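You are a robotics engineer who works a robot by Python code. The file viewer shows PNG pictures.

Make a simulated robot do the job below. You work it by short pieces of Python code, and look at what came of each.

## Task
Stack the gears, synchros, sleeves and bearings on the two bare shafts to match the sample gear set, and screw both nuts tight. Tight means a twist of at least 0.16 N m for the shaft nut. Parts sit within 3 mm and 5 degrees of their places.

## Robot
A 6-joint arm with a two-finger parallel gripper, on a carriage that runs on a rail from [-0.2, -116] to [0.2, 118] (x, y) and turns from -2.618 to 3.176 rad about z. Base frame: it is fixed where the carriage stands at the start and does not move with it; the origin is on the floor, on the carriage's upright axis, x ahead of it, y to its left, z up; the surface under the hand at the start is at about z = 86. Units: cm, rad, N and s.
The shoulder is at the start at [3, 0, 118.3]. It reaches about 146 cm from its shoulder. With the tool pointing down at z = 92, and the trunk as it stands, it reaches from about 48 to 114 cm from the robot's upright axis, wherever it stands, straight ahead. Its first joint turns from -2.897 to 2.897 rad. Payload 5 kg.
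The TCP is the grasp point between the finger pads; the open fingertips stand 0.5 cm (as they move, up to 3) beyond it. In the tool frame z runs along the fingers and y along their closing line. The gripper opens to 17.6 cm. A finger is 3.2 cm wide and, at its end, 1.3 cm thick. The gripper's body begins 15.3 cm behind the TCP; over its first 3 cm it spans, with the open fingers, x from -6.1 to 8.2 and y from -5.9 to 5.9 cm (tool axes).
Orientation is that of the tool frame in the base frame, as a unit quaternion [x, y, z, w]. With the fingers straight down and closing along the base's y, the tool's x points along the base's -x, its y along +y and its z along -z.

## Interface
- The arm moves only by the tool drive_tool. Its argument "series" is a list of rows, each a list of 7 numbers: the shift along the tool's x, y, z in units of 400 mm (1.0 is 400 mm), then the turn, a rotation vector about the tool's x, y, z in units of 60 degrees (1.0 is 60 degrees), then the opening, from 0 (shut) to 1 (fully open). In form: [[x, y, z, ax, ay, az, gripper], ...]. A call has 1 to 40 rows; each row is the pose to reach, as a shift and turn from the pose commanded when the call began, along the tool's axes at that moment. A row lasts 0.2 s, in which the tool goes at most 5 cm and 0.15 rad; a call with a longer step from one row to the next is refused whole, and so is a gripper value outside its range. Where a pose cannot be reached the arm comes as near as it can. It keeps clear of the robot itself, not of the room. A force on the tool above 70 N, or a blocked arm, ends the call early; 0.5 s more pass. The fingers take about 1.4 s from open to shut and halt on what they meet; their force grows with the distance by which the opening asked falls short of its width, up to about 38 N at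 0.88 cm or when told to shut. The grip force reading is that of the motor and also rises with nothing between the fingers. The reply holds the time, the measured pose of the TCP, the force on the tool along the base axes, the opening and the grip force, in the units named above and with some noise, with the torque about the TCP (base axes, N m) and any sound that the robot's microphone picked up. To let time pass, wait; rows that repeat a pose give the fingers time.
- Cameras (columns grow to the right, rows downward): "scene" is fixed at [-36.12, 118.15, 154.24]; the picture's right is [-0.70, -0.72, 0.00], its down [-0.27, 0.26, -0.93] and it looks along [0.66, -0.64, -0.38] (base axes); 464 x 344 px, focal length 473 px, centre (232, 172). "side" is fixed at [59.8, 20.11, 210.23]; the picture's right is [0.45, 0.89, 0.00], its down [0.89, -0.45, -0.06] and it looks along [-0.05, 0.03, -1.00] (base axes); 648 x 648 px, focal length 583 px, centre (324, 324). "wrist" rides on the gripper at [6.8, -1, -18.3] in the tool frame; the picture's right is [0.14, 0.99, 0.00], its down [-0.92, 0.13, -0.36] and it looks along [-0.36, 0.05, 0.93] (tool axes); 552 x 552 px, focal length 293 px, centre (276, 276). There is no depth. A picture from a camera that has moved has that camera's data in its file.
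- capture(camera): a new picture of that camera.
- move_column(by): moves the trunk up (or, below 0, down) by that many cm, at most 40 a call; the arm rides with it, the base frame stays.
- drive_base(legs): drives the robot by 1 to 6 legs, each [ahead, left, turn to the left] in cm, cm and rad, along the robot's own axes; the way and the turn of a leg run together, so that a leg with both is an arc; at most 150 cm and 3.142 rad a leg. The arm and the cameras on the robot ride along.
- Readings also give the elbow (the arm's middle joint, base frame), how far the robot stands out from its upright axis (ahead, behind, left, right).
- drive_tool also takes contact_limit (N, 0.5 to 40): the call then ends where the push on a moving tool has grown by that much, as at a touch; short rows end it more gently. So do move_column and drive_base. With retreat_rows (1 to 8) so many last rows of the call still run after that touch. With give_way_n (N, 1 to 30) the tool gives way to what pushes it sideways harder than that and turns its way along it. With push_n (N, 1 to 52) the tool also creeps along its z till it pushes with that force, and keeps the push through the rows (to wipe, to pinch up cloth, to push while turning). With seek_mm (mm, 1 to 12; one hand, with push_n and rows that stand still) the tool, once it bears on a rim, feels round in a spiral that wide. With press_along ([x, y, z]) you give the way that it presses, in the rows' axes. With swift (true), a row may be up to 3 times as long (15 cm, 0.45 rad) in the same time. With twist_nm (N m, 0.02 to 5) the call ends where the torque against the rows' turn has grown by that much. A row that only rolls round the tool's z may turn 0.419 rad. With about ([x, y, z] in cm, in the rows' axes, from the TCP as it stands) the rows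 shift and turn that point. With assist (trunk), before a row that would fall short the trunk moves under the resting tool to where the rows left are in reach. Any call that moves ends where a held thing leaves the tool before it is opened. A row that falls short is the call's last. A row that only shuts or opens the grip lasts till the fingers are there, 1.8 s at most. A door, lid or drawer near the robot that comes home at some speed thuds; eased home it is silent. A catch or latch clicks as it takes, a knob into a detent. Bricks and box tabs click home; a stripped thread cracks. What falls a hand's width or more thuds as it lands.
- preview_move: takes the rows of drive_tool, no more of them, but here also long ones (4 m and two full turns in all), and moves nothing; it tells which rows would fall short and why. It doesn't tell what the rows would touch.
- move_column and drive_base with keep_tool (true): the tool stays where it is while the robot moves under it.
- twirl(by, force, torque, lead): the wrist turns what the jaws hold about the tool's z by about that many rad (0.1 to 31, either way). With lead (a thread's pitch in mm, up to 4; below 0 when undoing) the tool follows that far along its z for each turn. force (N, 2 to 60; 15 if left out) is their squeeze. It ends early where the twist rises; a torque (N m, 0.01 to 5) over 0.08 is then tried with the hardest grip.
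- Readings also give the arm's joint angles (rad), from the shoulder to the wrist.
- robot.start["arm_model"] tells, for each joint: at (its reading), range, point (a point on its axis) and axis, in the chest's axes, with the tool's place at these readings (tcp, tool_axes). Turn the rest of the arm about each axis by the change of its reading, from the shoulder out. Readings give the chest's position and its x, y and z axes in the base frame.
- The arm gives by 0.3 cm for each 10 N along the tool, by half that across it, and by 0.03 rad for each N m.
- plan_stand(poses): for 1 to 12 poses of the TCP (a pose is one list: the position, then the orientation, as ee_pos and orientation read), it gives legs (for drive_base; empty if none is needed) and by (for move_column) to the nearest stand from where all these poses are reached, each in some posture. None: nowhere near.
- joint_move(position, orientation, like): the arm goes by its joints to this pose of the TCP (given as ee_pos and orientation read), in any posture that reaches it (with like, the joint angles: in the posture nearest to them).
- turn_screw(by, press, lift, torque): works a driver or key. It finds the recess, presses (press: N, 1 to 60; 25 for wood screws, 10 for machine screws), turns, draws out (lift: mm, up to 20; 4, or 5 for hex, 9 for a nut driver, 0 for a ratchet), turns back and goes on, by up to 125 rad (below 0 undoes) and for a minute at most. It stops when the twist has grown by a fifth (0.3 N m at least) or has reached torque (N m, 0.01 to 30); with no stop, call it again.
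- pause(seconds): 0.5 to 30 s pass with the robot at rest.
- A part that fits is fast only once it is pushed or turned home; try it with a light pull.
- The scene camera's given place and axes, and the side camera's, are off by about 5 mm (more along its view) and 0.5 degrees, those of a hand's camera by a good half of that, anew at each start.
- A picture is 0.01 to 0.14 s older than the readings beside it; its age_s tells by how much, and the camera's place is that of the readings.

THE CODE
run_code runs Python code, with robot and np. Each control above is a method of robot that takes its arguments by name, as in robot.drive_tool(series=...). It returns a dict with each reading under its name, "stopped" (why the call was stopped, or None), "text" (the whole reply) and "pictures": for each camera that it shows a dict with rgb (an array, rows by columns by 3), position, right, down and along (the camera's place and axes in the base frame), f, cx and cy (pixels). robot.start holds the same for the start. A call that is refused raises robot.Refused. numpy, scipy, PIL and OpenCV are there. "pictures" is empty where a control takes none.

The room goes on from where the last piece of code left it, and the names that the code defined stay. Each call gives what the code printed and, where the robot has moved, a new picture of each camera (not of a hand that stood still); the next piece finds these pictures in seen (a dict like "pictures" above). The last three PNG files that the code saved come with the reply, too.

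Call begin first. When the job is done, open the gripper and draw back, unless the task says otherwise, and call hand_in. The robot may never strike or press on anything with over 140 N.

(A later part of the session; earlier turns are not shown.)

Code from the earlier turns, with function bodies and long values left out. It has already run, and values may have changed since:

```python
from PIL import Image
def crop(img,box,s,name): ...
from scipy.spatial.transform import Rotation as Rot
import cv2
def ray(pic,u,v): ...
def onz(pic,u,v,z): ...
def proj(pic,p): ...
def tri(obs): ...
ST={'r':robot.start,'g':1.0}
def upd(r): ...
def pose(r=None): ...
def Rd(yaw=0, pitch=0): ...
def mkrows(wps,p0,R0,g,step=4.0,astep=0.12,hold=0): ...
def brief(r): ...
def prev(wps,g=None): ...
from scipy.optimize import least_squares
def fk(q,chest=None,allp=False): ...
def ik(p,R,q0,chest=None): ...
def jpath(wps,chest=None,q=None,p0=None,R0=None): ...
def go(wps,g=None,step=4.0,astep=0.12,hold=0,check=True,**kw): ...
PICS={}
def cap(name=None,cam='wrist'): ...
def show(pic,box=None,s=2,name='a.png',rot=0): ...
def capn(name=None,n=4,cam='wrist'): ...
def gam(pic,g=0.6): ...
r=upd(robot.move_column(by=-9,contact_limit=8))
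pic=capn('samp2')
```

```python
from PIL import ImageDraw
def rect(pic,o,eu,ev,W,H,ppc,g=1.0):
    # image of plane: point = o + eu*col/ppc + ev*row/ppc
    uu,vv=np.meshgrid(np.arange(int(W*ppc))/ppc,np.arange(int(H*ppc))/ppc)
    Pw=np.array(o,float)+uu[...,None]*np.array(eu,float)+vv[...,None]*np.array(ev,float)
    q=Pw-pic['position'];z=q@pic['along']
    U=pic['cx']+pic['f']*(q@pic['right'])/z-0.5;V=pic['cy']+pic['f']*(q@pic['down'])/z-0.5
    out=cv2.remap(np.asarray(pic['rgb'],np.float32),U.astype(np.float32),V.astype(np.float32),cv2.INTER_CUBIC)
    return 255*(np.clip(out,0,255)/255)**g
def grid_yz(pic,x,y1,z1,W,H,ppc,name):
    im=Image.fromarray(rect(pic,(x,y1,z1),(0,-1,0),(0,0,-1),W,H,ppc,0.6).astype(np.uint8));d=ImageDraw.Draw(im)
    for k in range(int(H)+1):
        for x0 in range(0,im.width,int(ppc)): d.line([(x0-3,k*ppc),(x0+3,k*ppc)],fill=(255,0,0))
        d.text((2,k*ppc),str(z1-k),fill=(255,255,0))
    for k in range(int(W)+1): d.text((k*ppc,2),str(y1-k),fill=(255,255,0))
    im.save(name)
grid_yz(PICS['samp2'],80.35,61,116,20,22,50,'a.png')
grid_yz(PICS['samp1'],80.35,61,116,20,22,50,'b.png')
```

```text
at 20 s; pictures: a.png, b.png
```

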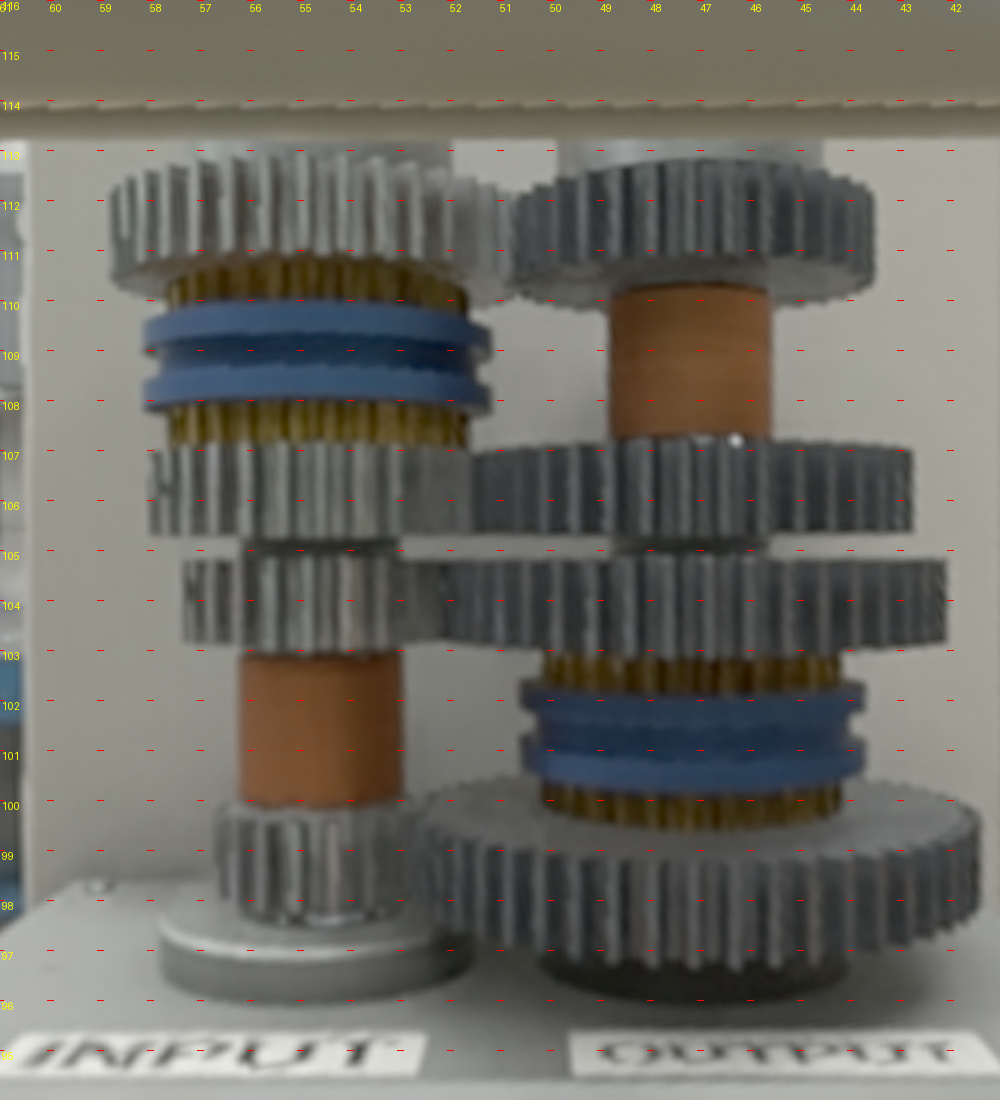

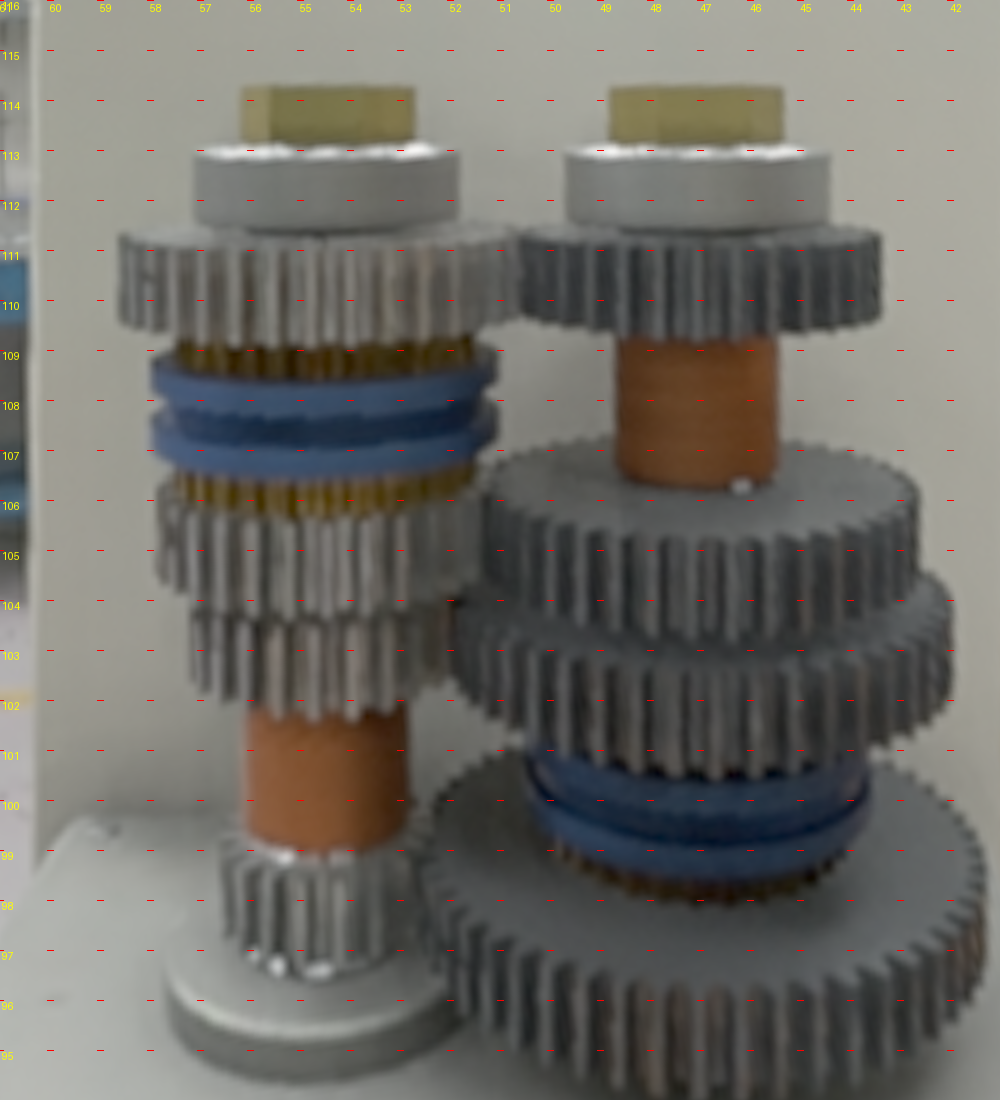

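```python
r=upd(robot.move_column(by=9));print(brief(r))
go([((69,51,122),Rd(0,30))],step=3,astep=0.06,hold=2);capn('c0',2)
go([((66,56,128),Rd())],step=3,astep=0.06,hold=2);capn('c1',2)
go([((62,66,118),Rd())],hold=2);capn('c2',2)
go([((60,66,100),Rd())],hold=2);p=capn('c3',3);show(p,None,2,'a.png')
print(ST['r']['joint angles'])
```

```text
t=22.1 p=[ 69.87  51.14 108.03] rpy=[ -0.08 -51.95   0.17] F=[-0.4, 0.1, 0.0] T=[0.0, 0.02, -0.01] w=17.58 gf=0.1 stop=None
t=24.2 p=[ 69.15  51.01 122.08] rpy=[  0.38 -30.13  -0.1 ] F=[-0.2, -0.7, -0.2] T=[-0.04, -0.02, 0.0] w=17.58 gf=0.0 stop=None
t=26.8 p=[ 66.02  55.98 127.86] rpy=[-0.11 -0.   -0.11] F=[0.4, 0.0, 1.1] T=[-0.02, 0.0, 0.03] w=17.58 gf=0.1 stop=None
t=28.3 p=[ 61.83  66.2  118.19] rpy=[-0.23 -0.   -0.11] F=[0.8, 0.2, -0.1] T=[0.01, -0.02, 0.03] w=17.58 gf=0.0 stop=None
t=29.8 p=[59.97 65.85 99.59] rpy=[-0.    0.11 -0.11] F=[-0.1, -0.1, -0.5] T=[-0.01, 0.05, 0.02] w=17.58 gf=0.0 stop=None
[0.328, 0.497, 0.0, 2.182, -0.003, 0.464, -0.316]
at 30 s; pictures: scene, wrist, side, a.png
```

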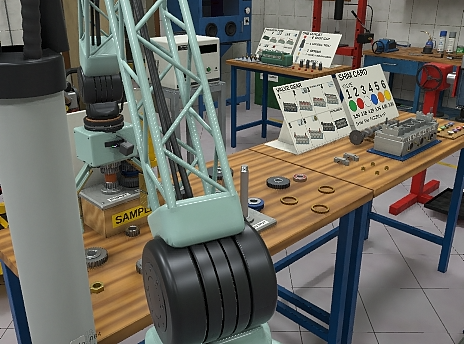

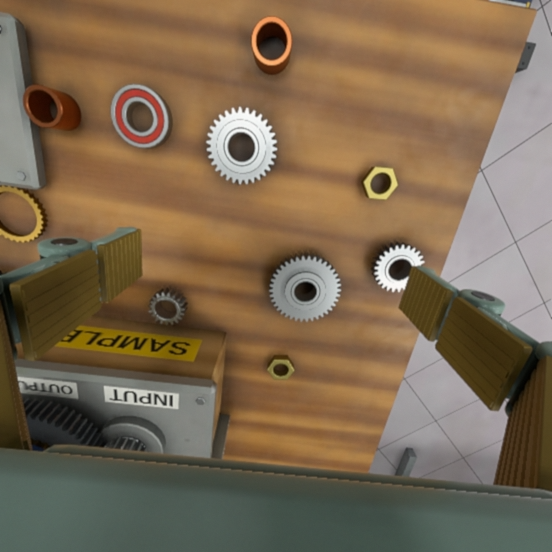

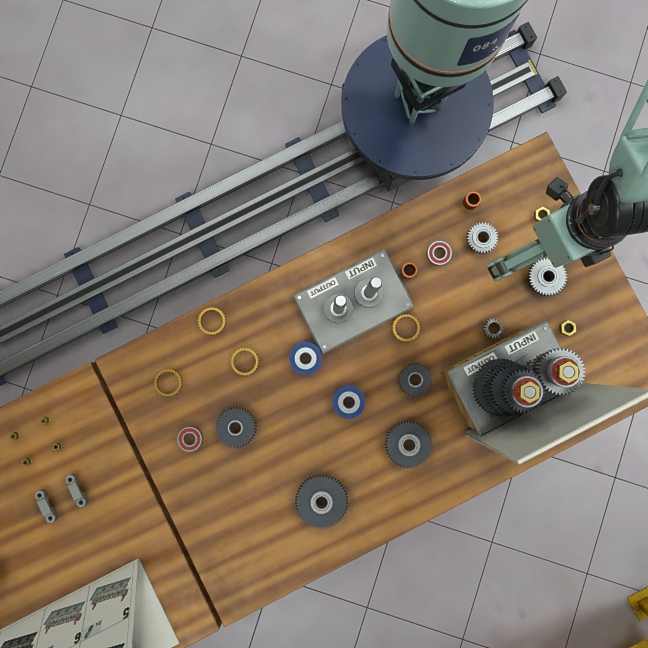

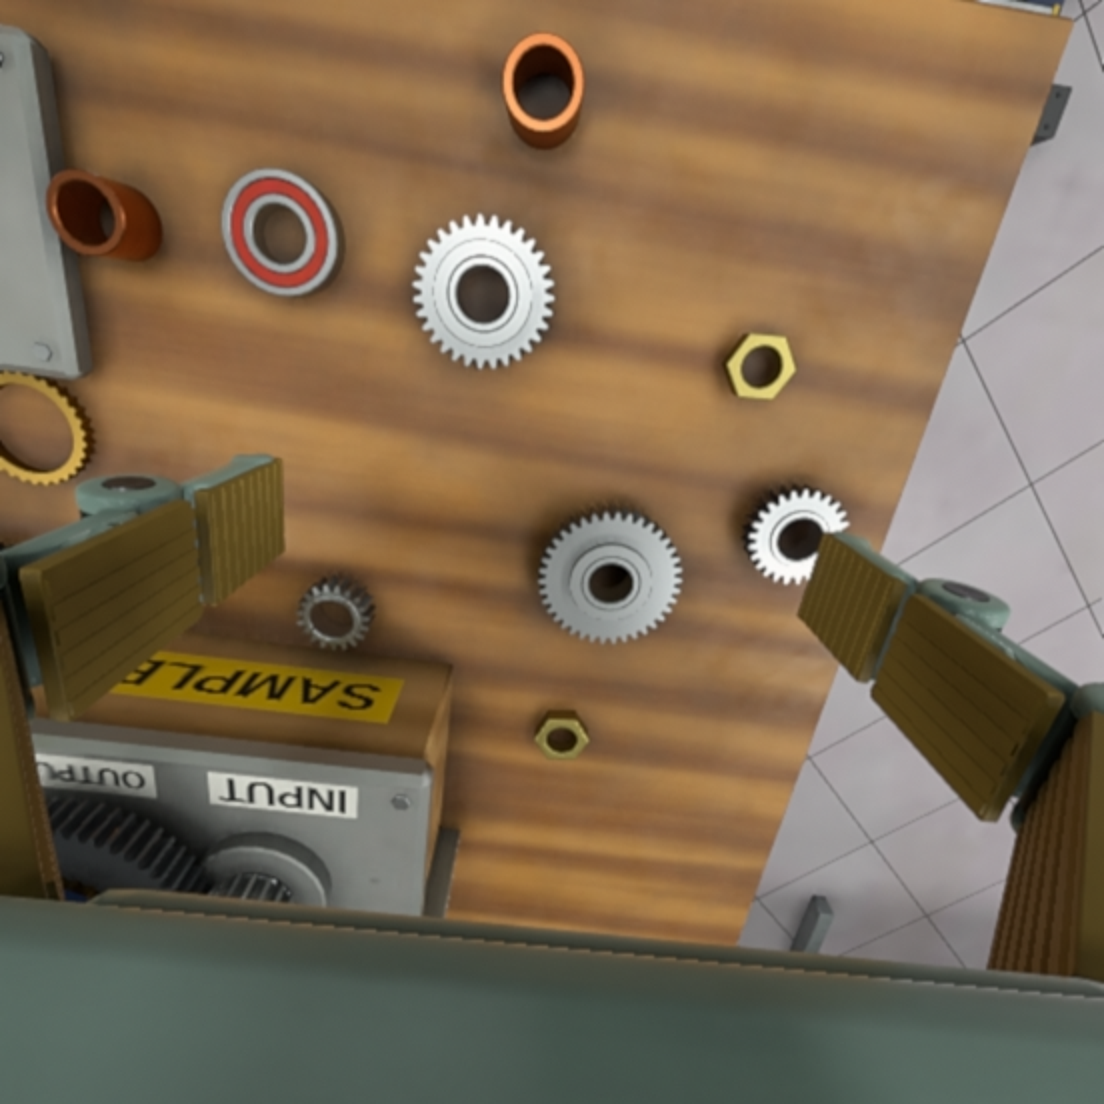

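```python
r=upd(robot.pause(seconds=1));print(brief(r))
for i,(pp,yw) in enumerate([((58,66,101),-45),((58,64,101),-90),((57,64,108),-135),((60,66,106),-60),((60,66,102),40),((58,68,101),90),((58,68,110),110),((58,64,112),0)]):
    go([(pp,Rd(yw))],hold=3);capn('d%d'%i,2)
show(PICS['d1'],None,2,'a.png');show(PICS['d5'],None,2,'b.png')
```

```text
t=30.8 p=[59.95 65.85 99.63] rpy=[-0.11 -0.   -0.11] F=[0.2, -0.2, -0.1] T=[0.03, 0.0, 0.01] w=17.58 gf=0.1 stop=None
t=32.9 p=[ 58.09  65.93 101.27] rpy=[ 1.100e-01  4.000e-02 -4.492e+01] F=[-0.5, 0.3, 0.0] T=[-0.03, 0.03, 0.0] w=17.58 gf=0.0 stop=None
t=35.0 p=[ 58.01  64.11 100.89] rpy=[ -0.16   0.49 -89.84] F=[0.1, -0.6, -0.2] T=[0.02, -0.01, -0.02] w=17.58 gf=0.1 stop=None
t=37.1 p=[ 57.15  63.83 107.96] rpy=[ 4.1000e-01  8.0000e-02 -1.3497e+02] F=[0.2, 0.1, -1.0] T=[0.0, 0.02, 0.02] w=17.58 gf=0.0 stop=None
t=40.0 p=[ 59.87  65.96 106.21] rpy=[ -0.2   -0.11 -60.  ] F=[0.5, -0.1, -0.6] T=[-0.02, -0.01, -0.02] w=17.58 gf=0.1 stop=None
t=43.7 p=[ 60.03  66.12 101.87] rpy=[ 0.19  0.18 39.62] F=[1.4, 0.4, 0.3] T=[-0.01, -0.01, 0.01] w=17.58 gf=0.1 stop=None
t=46.0 p=[ 57.86  67.9  101.09] rpy=[-2.400e-01  8.000e-02  9.032e+01] F=[-0.1, -0.1, 0.7] T=[0.02, -0.05, 0.01] w=17.58 gf=0.1 stop=None
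t=47.3 p=[ 58.1   68.07 110.15] rpy=[  0.45  -0.24 109.95] F=[-0.7, 0.8, 0.8] T=[0.0, 0.03, -0.02] w=17.58 gf=0.1 stop=None
t=51.2 p=[ 58.03  63.96 111.63] rpy=[ 0.12 -0.46 -0.12] F=[-0.9, 0.0, 0.5] T=[0.04, -0.01, 0.02] w=17.58 gf=0.0 stop=None
at 51 s; pictures: scene, wrist, side, a.png, b.png
```

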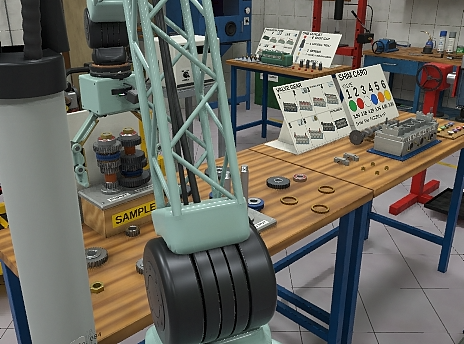

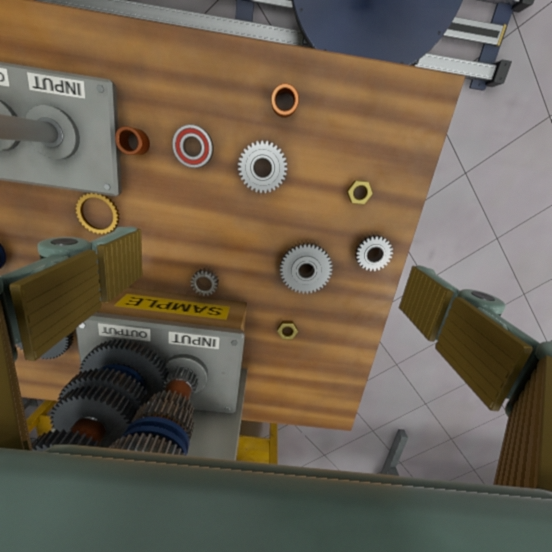

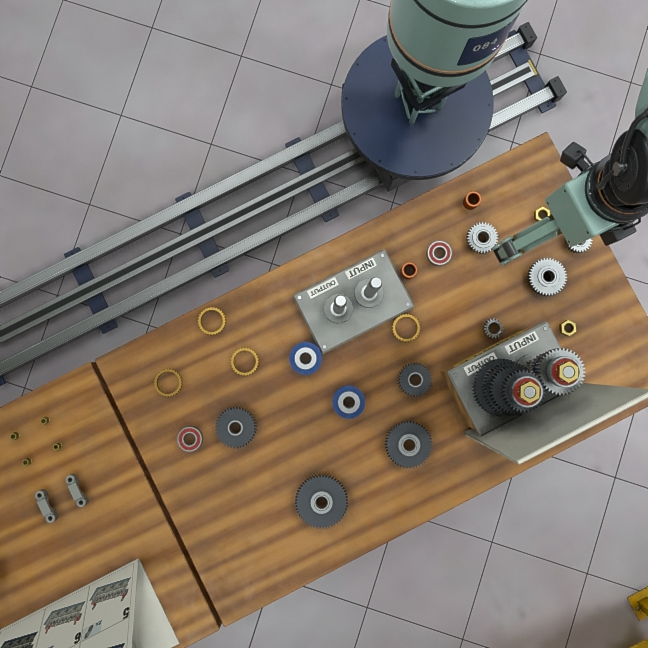

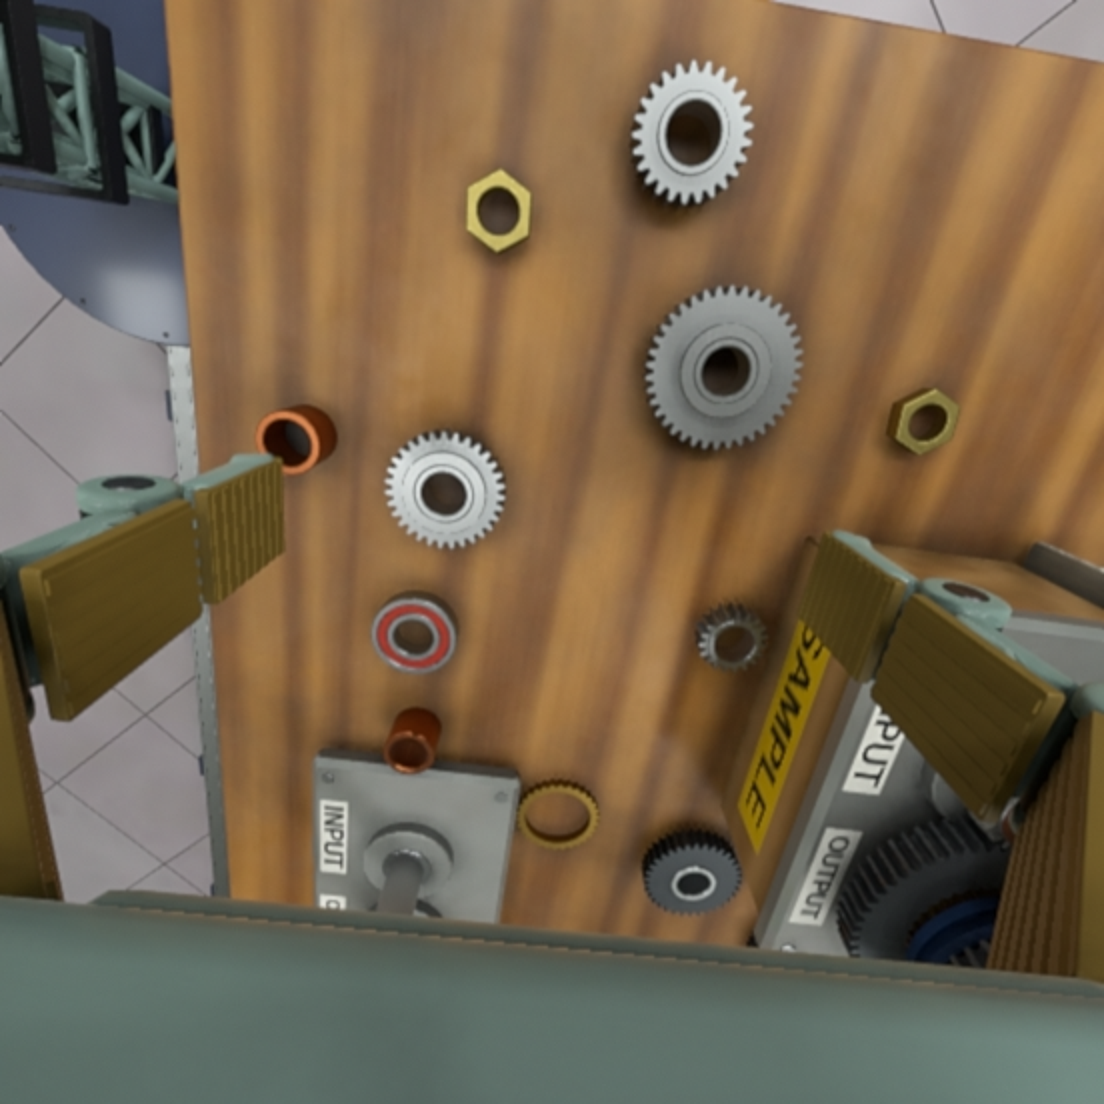

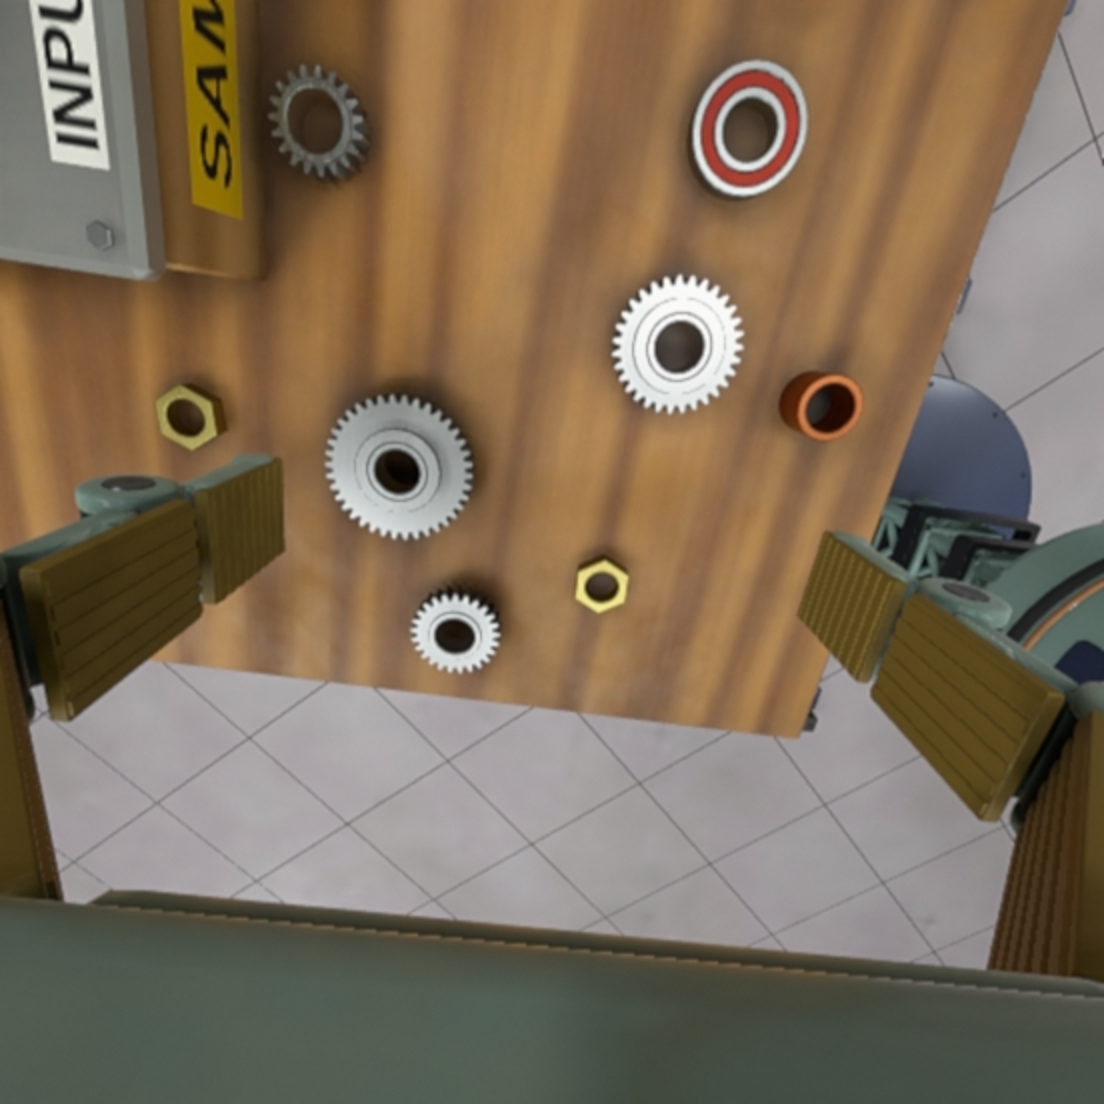

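```python
from scipy.ndimage import map_coordinates, gaussian_filter1d
def projN(pic,Pw):
    q=Pw-pic['position'];z=q@pic['along']
    return pic['cx']+pic['f']*(q@pic['right'])/z,pic['cy']+pic['f']*(q@pic['down'])/z
def chan(pic,mode):
    a=np.asarray(pic['rgb'],float)
    if mode=='gray': return a.mean(2)
    if mode=='red': return a[...,0]-a[...,1]
    if mode=='blue': return a[...,2]-a[...,0]
    if mode=='b': return a[...,2]
    if mode=='g': return a[...,1]
    if mode=='r': return a[...,0]
def fitc(pic,c,r,mode='gray',sign=1,w=0.45,it=3,angs=None,fixr=False,ax=None):
    # circle in horizontal plane z=c[2]; sign=+1: channel rises outward
    ch=chan(pic,mode);c=np.array(c,float)
    e1,e2=(np.array([1.,0,0]),np.array([0,1.,0])) if ax is None else ax
    th=np.radians(np.arange(0,360,5)) if angs is None else np.radians(angs)
    for k in range(it):
        rr=np.arange(max(r-w,0.05),r+w,0.01)
        Pw=c+(np.cos(th)[:,None,None]*e1+np.sin(th)[:,None,None]*e2)*rr[None,:,None]
        U,V=projN(pic,Pw)
        I=map_coordinates(ch,[V-0.5,U-0.5],order=3,mode='nearest')
        G=sign*gaussian_filter1d(I,3,axis=1,order=1,mode='nearest')
        j=G.argmax(1);re=rr[j];st=G.max(1)
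        ok=(st>0.25*np.median(st))&(j>0)&(j<len(rr)-1)
        X=re*np.cos(th);Y=re*np.sin(th)
        if ok.sum()<8: return None
        s=least_squares(lambda x:np.hypot(X[ok]-x[0],Y[ok]-x[1])-(r if fixr else x[2]),[0,0,r],loss='cauchy',f_scale=0.03)
        c=c+s.x[0]*e1+s.x[1]*e2
        if not fixr: r=s.x[2]
        res=np.median(np.abs(s.fun));w=max(w*0.55,0.15)
    return c,r,res,ok.mean()
def topview(pic,c,half=5,ppc=30,g=0.8):
    # right = -y, down = -x  (as seen from the robot)
    return rect(pic,(c[0]+half,c[1]+half,c[2]),(0,-1,0),(-1,0,0),2*half,2*half,ppc,g)
def tile(ims,name,n=4):
    ims=[np.asarray(i).astype(np.uint8) for i in ims];h=max(i.shape[0] for i in ims);w=max(i.shape[1] for i in ims)
    out=np.zeros((h*((len(ims)+n-1)//n),w*n,3),np.uint8)
    for k,i in enumerate(ims): out[(k//n)*h:(k//n)*h+i.shape[0],(k%n)*w:(k%n)*w+i.shape[1]]=i
    Image.fromarray(out).save(name)
names=['c2','c3']+['d%d'%i for i in range(8)]
print(onz(PICS['c3'],241.5,147,88),onz(PICS['c3'],305,291,88),onz(PICS['c3'],381,183,87.2),onz(PICS['c3'],140,115,87.5),onz(PICS['c3'],272,41,89))
tile([topview(PICS[n],(52.5,61.8,88),5,28) for n in names],'a.png')
tile([topview(PICS[n],(66.1,70.1,88),5,28) for n in names],'b.png')
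```

```text
[52.26709572 61.23380062 88.        ] [65.9550698  69.62854773 88.        ] [53.6304229 75.2636226 87.2      ] [50.83560785 51.6914011  87.5       ] [44.15346893 63.05097639 89.        ]
at 51 s; pictures: a.png, b.png
```

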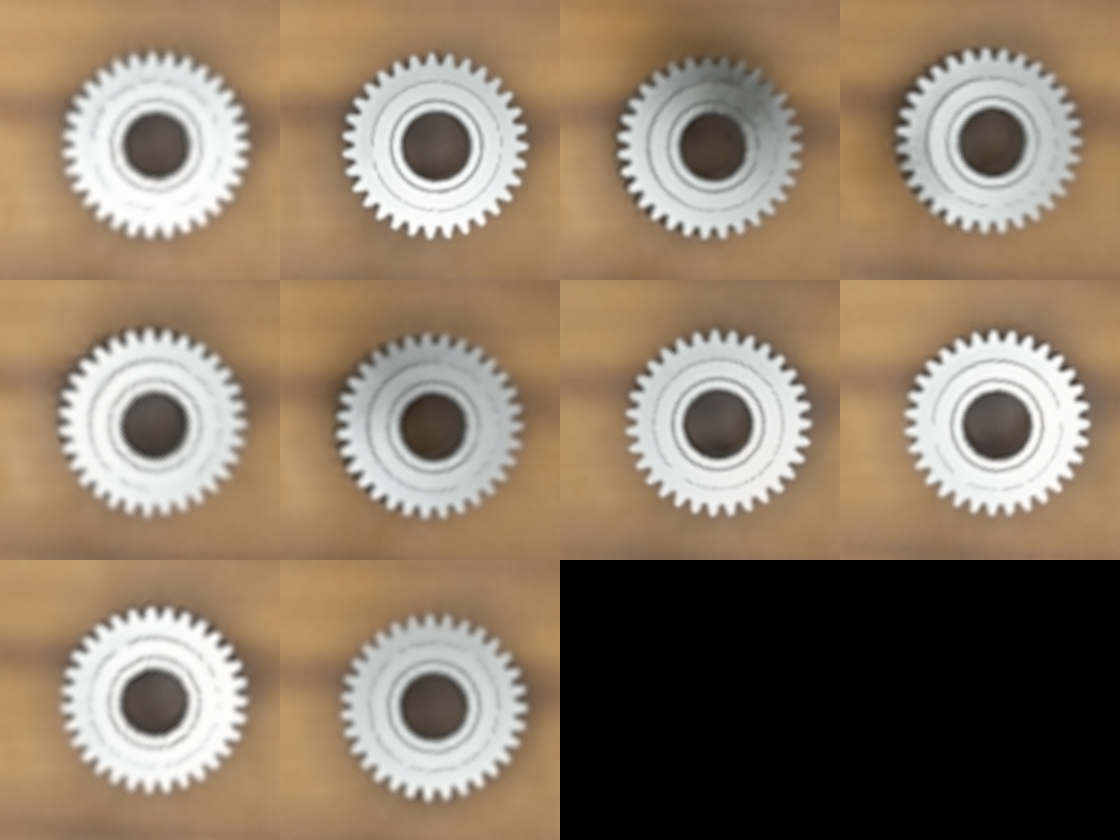

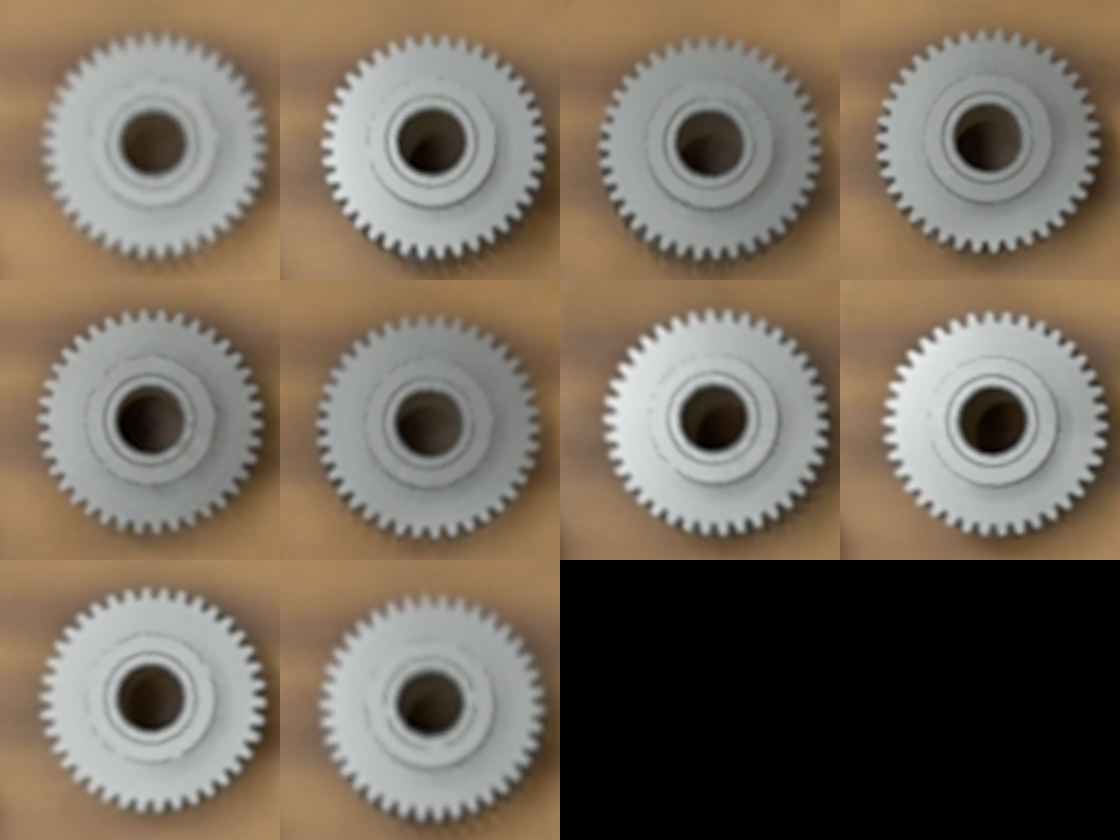

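```python
FE={'L3':((52.3,61.25,88),1.15,'gray',1),'L4':((66.0,69.6,88),1.15,'gray',1),'nutA':((53.65,75.25,87.2),0.95,'g',1),'brgB':((50.85,51.7,87.5),2.15,'red',-1),
'slvB':((44.15,63.05,89),1.2,'r',1),'L2':((62.1,79.4,88),1.15,'gray',1),'nutB':((77.7,68.3,87.2),0.95,'g',1)}
OB=[]
def visible(pic,c,r):
    u,v=proj(pic,c);q=np.array(c)-pic['position'];m=r*pic['f']/(q@pic['along'])*1.3
    if not(m<u<552-m and m<v<440-m): return False
    if v+m>225 and u-m<145: return False
    if v+m>262 and u+m>397: return False
    return True
for n in ['top85','c1']+names:
    pic=PICS[n]
    for k,(c,r,md,sg) in FE.items():
        if not visible(pic,c,r): continue
        f=fitc(pic,c,r,md,sg,w=0.55,it=4)
        if f is None: continue
        print(n,k,f[0].round(2),round(f[1],2),round(f[2],3),round(f[3],2))
        if f[2]<0.035 and f[3]>0.85: OB.append((n,k,proj(pic,f[0]),f[1]))
```

```text
top85 L3 [52.21 61.33 88.  ] 1.2 0.008 1.0
top85 L4 [65.92 69.74 88.  ] 1.19 0.002 1.0
top85 nutA [53.64 75.29 87.2 ] 0.99 0.009 1.0
top85 brgB [51.01 51.74 87.5 ] 2.15 0.009 1.0
top85 slvB [44.21 63.08 89.  ] 1.21 0.01 1.0
top85 L2 [62.02 79.46 88.  ] 1.19 0.002 1.0
top85 nutB [77.57 68.67 87.2 ] 0.96 0.01 1.0
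c1 L3 [52.14 61.33 88.  ] 1.2 0.009 1.0
c1 L4 [65.83 69.72 88.  ] 1.17 0.01 1.0
c1 nutA [53.56 75.26 87.2 ] 0.99 0.01 1.0
c1 brgB [50.89 51.71 87.5 ] 2.16 0.009 1.0
c1 slvB [44.11 63.04 89.  ] 1.21 0.01 1.0
c1 L2 [61.93 79.41 88.  ] 1.16 0.01 1.0
c1 nutB [77.45 68.6  87.2 ] 0.95 0.01 1.0
c2 L3 [52.32 61.23 88.  ] 1.22 0.005 1.0
c2 L4 [66.01 69.64 88.  ] 1.2 0.01 1.0
c2 nutA [53.7  75.21 87.2 ] 1.0 0.01 1.0
c2 brgB [51.06 51.69 87.5 ] 2.16 0.002 1.0
c2 slvB [44.26 63.02 89.  ] 1.22 0.01 1.0
c2 L2 [62.08 79.34 88.  ] 1.2 0.009 1.0
c2 nutB [77.56 68.56 87.2 ] 0.96 0.018 1.0
c3 L3 [52.3  61.23 88.  ] 1.27 0.001 1.0
c3 L4 [66.06 69.7  88.  ] 1.23 0.011 1.0
c3 nutA [53.68 75.26 87.2 ] 1.02 0.009 1.0
c3 brgB [51.02 51.66 87.5 ] 2.19 0.01 1.0
c3 slvB [44.2  63.04 89.  ] 1.26 0.002 1.0
c3 nutB [77.61 68.6  87.2 ] 0.97 0.01 1.0
d0 L3 [52.27 61.36 88.  ] 1.24 0.01 1.0
d0 L4 [65.99 69.77 88.  ] 1.22 0.011 1.0
d0 nutA [53.67 75.37 87.2 ] 1.02 0.002 1.0
d0 slvB [44.22 63.21 89.  ] 1.24 0.01 1.0
d0 L2 [62.05 79.49 88.  ] 1.24 0.009 1.0
d0 nutB [77.48 68.71 87.2 ] 0.97 0.012 1.0
d1 L3 [52.43 61.37 88.  ] 1.25 0.01 1.0
d1 L4 [66.19 69.83 88.  ] 1.24 0.011 1.0
d1 nutA [53.84 75.44 87.2 ] 1.03 0.008 1.0
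d1 brgB [51.21 51.92 87.5 ] 2.18 0.01 1.0
d1 L2 [62.25 79.6  88.  ] 1.26 0.001 1.0
d1 nutB [77.79 68.78 87.2 ] 1.0 0.019 1.0
d2 L3 [52.33 61.29 88.  ] 1.22 0.009 1.0
d2 L4 [66.12 69.75 88.  ] 1.25 0.009 1.0
d2 nutA [53.75 75.38 87.2 ] 1.02 0.009 1.0
d2 brgB [51.13 51.77 87.5 ] 2.18 0.01 1.0
d2 slvB [44.3  63.13 89.  ] 1.21 0.009 1.0
d2 L2 [62.17 79.55 88.  ] 1.25 0.009 1.0
d2 nutB [77.81 68.7  87.2 ] 1.02 0.011 1.0
d3 L3 [52.27 61.34 88.  ] 1.24 0.01 1.0
d3 L4 [66.   69.79 88.  ] 1.23 0.011 1.0
d3 nutA [53.66 75.4  87.2 ] 1.02 0.01 1.0
d3 slvB [44.2 63.2 89. ] 1.23 0.01 1.0
d3 L2 [62.05 79.54 88.  ] 1.24 0.01 1.0
d4 L3 [52.37 61.16 88.  ] 1.26 0.001 1.0
d4 L4 [66.17 69.63 88.  ] 1.23 0.009 1.0
d4 nutA [53.79 75.17 87.2 ] 1.02 0.01 1.0
d4 brgB [51.1  51.54 87.5 ] 2.19 0.01 1.0
d4 slvB [44.29 62.93 89.  ] 1.25 0.009 1.0
d4 L2 [62.19 79.33 88.  ] 1.21 0.009 1.0
d4 nutB [77.82 68.49 87.2 ] 0.99 0.009 1.0
d5 L3 [52.32 61.2  88.  ] 1.25 0.002 1.0
d5 L4 [66.09 69.67 88.  ] 1.24 0.009 1.0
d5 nutA [53.75 75.18 87.2 ] 1.01 0.001 1.0
d5 brgB [51.1  51.61 87.5 ] 2.18 0.002 1.0
d5 slvB [44.33 62.95 89.  ] 1.23 0.009 1.0
d5 L2 [62.13 79.34 88.  ] 1.21 0.01 1.0
d5 nutB [77.71 68.55 87.2 ] 1.01 0.0 1.0
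d6 L3 [52.43 61.3  88.  ] 1.23 0.009 1.0
d6 L4 [66.19 69.73 88.  ] 1.23 0.008 1.0
d6 nutA [53.89 75.28 87.2 ] 1.0 0.01 1.0
d6 brgB [51.21 51.72 87.5 ] 2.16 0.009 1.0
d6 slvB [44.44 63.07 89.  ] 1.21 0.009 1.0
d6 L2 [62.27 79.45 88.  ] 1.2 0.001 1.0
d6 nutB [77.84 68.62 87.2 ] 1.0 0.01 1.0
d7 L3 [52.27 61.32 88.  ] 1.24 0.005 1.0
d7 L4 [65.99 69.75 88.  ] 1.2 0.01 1.0
d7 nutA [53.64 75.31 87.2 ] 1.0 0.01 1.0
d7 brgB [50.98 51.74 87.5 ] 2.17 0.009 1.0
d7 slvB [44.17 63.1  89.  ] 1.23 0.001 1.0
d7 L2 [62.03 79.46 88.  ] 1.2 0.01 1.0
d7 nutB [77.55 68.67 87.2 ] 0.96 0.012 1.0
at 51 s; pictures: none, as the robot has not moved
```

```python
def corr(pic,x):
    Rc=np.array([pic['right'],pic['down'],pic['along']]).T
    u,s,vt=np.linalg.svd(Rc);Rc=u@vt
    q=dict(pic);q['position']=np.array(pic['position'])+Rc@x[:3]
    Rn=Rc@Rot.from_rotvec(x[3:6]).as_matrix();q['right'],q['down'],q['along']=Rn.T
    if len(x)>6: q['f']=pic['f']*(1+x[6])
    return q
keys=list(FE)
def solve(OB,keys,P0,nc=6,k1=False):
    def f(x):
        X=x[8:].reshape(-1,3);cs={n:corr(PICS[n],x[:nc]) for n in set(o[0] for o in OB)};res=[]
        for n,k,uv,_ in OB:
            p=proj(cs[n],X[keys.index(k)])
            if k1: d=(p-276)/293;p=276+293*d*(1+x[7]*(d@d))
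            res+=list(p-uv)
        return np.r_[res,x[:3]/0.3*0.3,x[3:6]/0.006*0.3,x[6:8]*0.1]
    s=least_squares(f,np.r_[np.zeros(8),np.ravel(P0)]);return s
for nc,k1 in ((6,False),(7,True)):
    s=solve(OB,keys,[FE[k][0] for k in keys],nc,k1)
    res=s.fun[:2*len(OB)].reshape(-1,2);print('rms',res.std(),s.x[:8].round(4));print(s.x[8:].reshape(-1,3).round(2))
    for n in ['top85','c1']+names:
        m=[i for i,o in enumerate(OB) if o[0]==n];print(n,res[m].mean(0).round(2),res[m].std(0).round(2))
pic=PICS['d3'];p,R=pic['pose'];print(R.inv().apply(pic['position']-p),R.inv().apply(pic['right']),R.inv().apply(pic['along']))
```

```text
rms 0.42552805331291393 [ 0.0389 -0.0038  0.2617 -0.0006 -0.0011  0.002  -0.     -0.    ]
[[52.39 61.33 87.99]
 [66.06 69.69 88.  ]
 [53.8  75.33 86.92]
 [51.1  51.75 87.3 ]
 [44.27 63.12 88.64]
 [62.2  79.44 87.8 ]
 [77.72 68.61 86.98]]
top85 [-0.33 -0.1 ] [0.06 0.13]
c1 [-0.11  0.48] [0.07 0.08]
c2 [ 0.33 -0.21] [0.17 0.26]
c3 [0.22 0.02] [0.06 0.09]
d0 [0.14 0.4 ] [0.31 0.26]
d1 [-0.98  0.21] [0.12 0.17]
d2 [ 0.06 -0.6 ] [0.22 0.17]
d3 [0.22 0.29] [0.02 0.04]
d4 [ 0.85 -0.04] [0.15 0.27]
d5 [-0.55 -0.  ] [0.09 0.09]
d6 [ 0.46 -0.45] [0.08 0.11]
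d7 [-0.28  0.15] [0.05 0.08]
rms 0.4225177030204393 [ 0.0569 -0.0246  0.2952 -0.0017 -0.0017  0.0022 -0.0035  0.0004]
[[52.38 61.33 88.01]
 [66.07 69.7  88.03]
 [53.8  75.34 86.96]
 [51.09 51.75 87.34]
 [44.26 63.12 88.67]
 [62.2  79.44 87.86]
 [77.73 68.6  87.05]]
top85 [-0.34 -0.06] [0.05 0.15]
c1 [-0.16  0.48] [0.05 0.07]
c2 [ 0.35 -0.2 ] [0.13 0.23]
c3 [ 0.19 -0.01] [0.05 0.06]
d0 [0.12 0.41] [0.31 0.25]
d1 [-0.97  0.18] [0.14 0.14]
d2 [ 0.08 -0.62] [0.19 0.15]
d3 [0.24 0.3 ] [0.04 0.04]
d4 [ 0.85 -0.06] [0.18 0.24]
d5 [-0.54  0.03] [0.07 0.1 ]
d6 [ 0.48 -0.42] [0.05 0.1 ]
d7 [-0.27  0.13] [0.04 0.08]
[  6.85702388  -1.00195464 -18.0503881 ] [0.13685005 0.99063829 0.0023946 ] [-0.35928882  0.04737336  0.93206196]
at 51 s; pictures: none, as the robot has not moved
```

```python
for n in ['top85','samp1','samp2','c0','c1']+names:
    pic=PICS[n];p,R=pic['pose'];print(n,R.inv().apply(pic['position']-p).round(2),R.inv().apply(pic['right']).round(4),R.inv().apply(pic['along']).round(4))
for i in range(3):
    r=upd(robot.pause(seconds=0.5));pic=cap();p,R=pose();print(p,r['orientation'],pic['position'],pic['along'],R.inv().apply(pic['position']-p).round(2))
```

```text
top85 [  6.85  -1.03 -18.29] [ 0.1395  0.9903 -0.0021] [-0.36    0.0526  0.9315]
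samp1 [  6.84  -1.   -18.21] [ 0.1358  0.9907 -0.0013] [-0.3599  0.0506  0.9316]
samp2 [  6.7   -1.1  -18.44] [ 1.391e-01  9.903e-01 -2.000e-04] [-0.3601  0.0508  0.9315]
c0 [  6.9   -0.88 -18.23] [0.1388 0.9904 0.0027] [-0.3586  0.0477  0.9323]
c1 [  6.81  -1.09 -18.32] [ 1.376e-01  9.905e-01 -7.000e-04] [-0.3566  0.0502  0.9329]
c2 [  6.8   -1.18 -18.18] [ 1.385e-01  9.904e-01 -7.000e-04] [-0.3575  0.0506  0.9326]
c3 [  6.76  -1.18 -18.27] [0.138  0.9904 0.0022] [-0.3575  0.0477  0.9327]
d0 [  6.78  -1.04 -18.13] [ 1.383e-01  9.904e-01 -3.000e-04] [-0.3587  0.0504  0.9321]
d1 [  6.68  -0.83 -18.24] [0.1378 0.9904 0.0013] [-0.361   0.049   0.9312]
d2 [  6.57  -1.12 -18.48] [ 0.1379  0.9904 -0.0019] [-0.3601  0.0519  0.9314]
d3 [  6.86  -1.   -18.05] [0.1369 0.9906 0.0024] [-0.3593  0.0474  0.9321]
d4 [  6.87  -1.08 -18.29] [0.1393 0.9902 0.001 ] [-0.3565  0.0491  0.9331]
d5 [  6.79  -0.94 -18.18] [ 0.1381  0.9904 -0.0022] [-0.3572  0.0518  0.9325]
d6 [  6.71  -0.94 -18.27] [0.1382 0.9904 0.    ] [-0.3586  0.05    0.9322]
d7 [  6.86  -0.88 -18.31] [0.1408 0.99   0.0034] [-0.3578  0.0478  0.9326]
[ 58.03  63.96 111.63] [0.0, 1.0, 0.001, 0.004] [ 51.02  63.06 129.88] [ 0.3653  0.0492 -0.9296] [  6.86  -0.86 -18.31]
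[ 58.03  63.96 111.63] [0.0, 1.0, 0.001, 0.004] [ 51.02  63.06 129.88] [ 0.3653  0.0492 -0.9296] [  6.86  -0.86 -18.31]
[ 58.03  63.96 111.63] [0.0, 1.0, 0.001, 0.004] [ 51.02  63.06 129.87] [ 0.3653  0.0492 -0.9296] [  6.86  -0.86 -18.3 ]
at 53 s; pictures: scene, wrist, side
```

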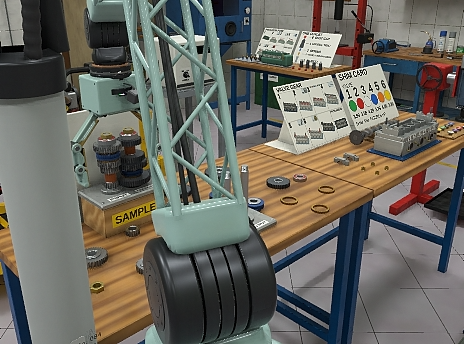

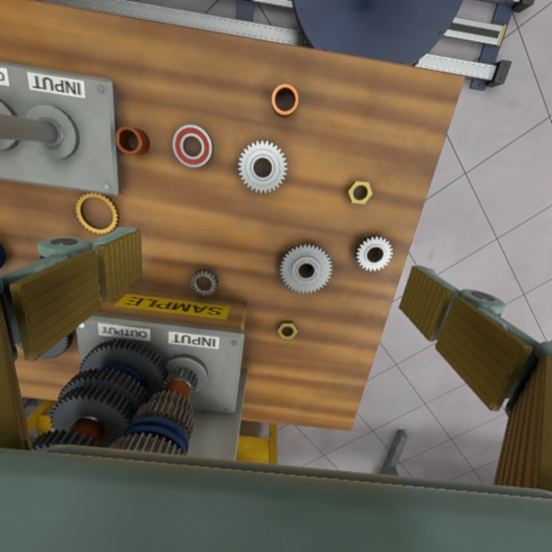

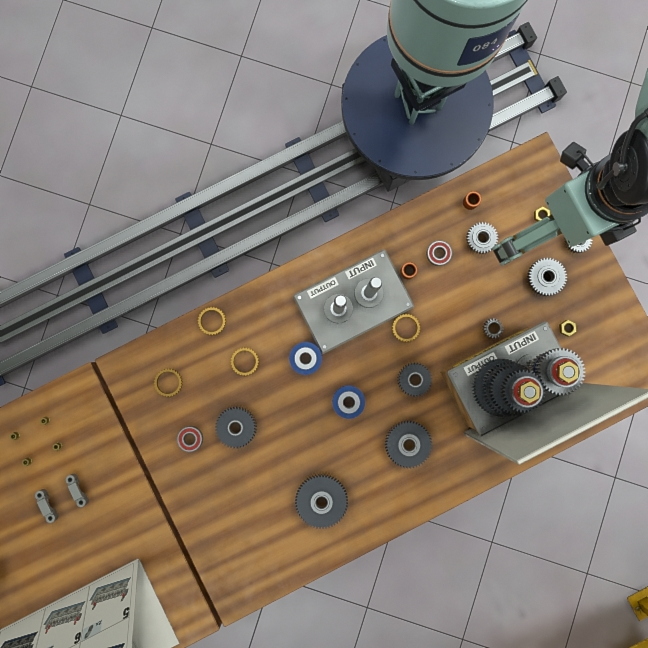

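```python
XC=np.array([0.0389,-0.0038,0.2617,-0.0006,-0.0011,0.002])
al=['top85','samp1','samp2','c0','c1']+names
mp=np.mean([PICS[n]['pose'][1].inv().apply(PICS[n]['position']-PICS[n]['pose'][0]) for n in al],0)
mR=np.mean([PICS[n]['pose'][1].inv().apply(np.array([PICS[n]['right'],PICS[n]['down'],PICS[n]['along']])).T for n in al],0)
u_,s_,vt_=np.linalg.svd(mR);mR=u_@vt_
TC0={'position':mp,'right':mR[:,0],'down':mR[:,1],'along':mR[:,2],'f':292.9,'cx':276.,'cy':276.}
TC=corr(TC0,XC);print(TC)
def withpose(pic,p,R):
    q=dict(pic);q['position']=p+R.apply(TC['position'])
    for k in('right','down','along'): q[k]=R.apply(TC[k])
    return q
def campose(pic):
    Rc=np.array([pic['right'],pic['down'],pic['along']]).T
    R=Rot.from_matrix(Rc@mR.T);return np.array(pic['position'])-R.apply(mp),R
def sync():
    pic=cap();pc,Rc=campose(pic);p,R=pose()
    ST['cmd']=((p+pc)/2,Rot.concatenate([R,Rc]).mean())
def cmd(): return ST['cmd']
def rpy(R): return (R*Rd().inv()).as_euler('xyz',degrees=True)
np.set_printoptions(suppress=True,linewidth=160)
def go(wps,g=None,step=4.0,astep=0.12,hold=0,check=True,quiet=False,**kw):
    if g is not None: ST['g']=g
    p0,R0=ST['cmd']
    rows=mkrows(wps,p0,R0,ST['g'],step,astep,hold)
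    if check:
        t=robot.preview_move(series=rows)['text']
        if 'every row is in reach' not in t: raise Exception(t)
    r=upd(robot.drive_tool(series=rows,**kw))
    Rl=R0
    for _,R in wps: Rl=R if R is not None else Rl
    ST['cmd']=(np.array(wps[-1][0],float),Rl)
    if r['stopped'] or 'push_n' in kw or 'give_way_n' in kw: ST['cmd']=pose()
    if not quiet: print(brief(r),'| err',(pose()[0]-np.array(wps[-1][0])).round(2))
    return r
def grip(w,n=1):
    ST['g']=float(np.clip(w/17.6,0,1))
    r=upd(robot.drive_tool(series=[[0,0,0,0,0,0,ST['g']]]*n));print(brief(r));return r
sync()
go([((61,52.5,104),Rd())],g=12/17.6,hold=2)
go([((61,52.5,91),Rd())],hold=2)
capn('w12',1)
r=go([((61,52.5,85.5),Rd())],step=0.2,contact_limit=3);print(r['text'])
```

```text
{'position': array([  6.70013839,  -0.96741276, -18.01302066]), 'right': array([1.36047351e-01, 9.90702187e-01, 5.42896325e-04]), 'down': array([-0.92324616,  0.12698272, -0.36261815]), 'along': array([-0.35931553,  0.04883201,  0.93193765]), 'f': 292.9, 'cx': 276.0, 'cy': 276.0}
t=54.3 p=[ 61.12  52.5  103.97] rpy=[ 0.23 -0.    0.34] F=[0.2, 0.2, 0.3] T=[-0.04, -0.03, -0.03] w=12.04 gf=0.0 stop=None | err [ 0.12  0.   -0.03]
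t=55.6 p=[60.81 52.39 91.16] rpy=[ 0.11 -0.    0.34] F=[-0.3, -0.6, 0.5] T=[-0.05, -0.07, 0.0] w=12.04 gf=0.1 stop=None | err [-0.19 -0.11  0.16]
t=59.4 p=[61.05 52.55 88.27] rpy=[0.   0.   0.23] F=[0.2, -0.3, 1.8] T=[-0.06, -0.03, 0.04] w=12.04 gf=0.4 stop=stopped in row 16: the force on the tool changed by as much as was asked; the commanded pose now lies on the row's line, as far along as the tool got | err [0.05 0.05 2.77]
clock: 59.4
ee_pos: [61.05, 52.55, 88.27]
orientation: [-0.002, 1.0, 0.0, 0.0]
wrist_force: [0.2, -0.3, 1.8]
torque: [-0.06, -0.03, 0.04]
gripper_width: 12.04
grip_force: 0.4
joint angles: [0.513, 0.714, 0.0, 2.08, 0.002, 0.346, -0.511]
elbow: [43.34, 62.19, 164.38]
joints allow a turn about the tool's z of: [3.491, -2.443]
trunk travel left (down, up): [-14.8, 20.2]
robot x, y, heading: [0.45, 84.96, 0.012]
stands out: [67.5, 24.7, 56.5, 223.7]
chest position: [0.22, 84.45, 118.14]
chest axes: [[1.0, 0.0067, 0.0], [-0.0067, 1.0, 0.0], [0.0, 0.0, 1.0]]
stopped in row 16: the force on the tool changed by as much as was asked; the commanded pose now lies on the row's line, as far along as the tool got
at 59 s; pictures: scene, wrist, side
```

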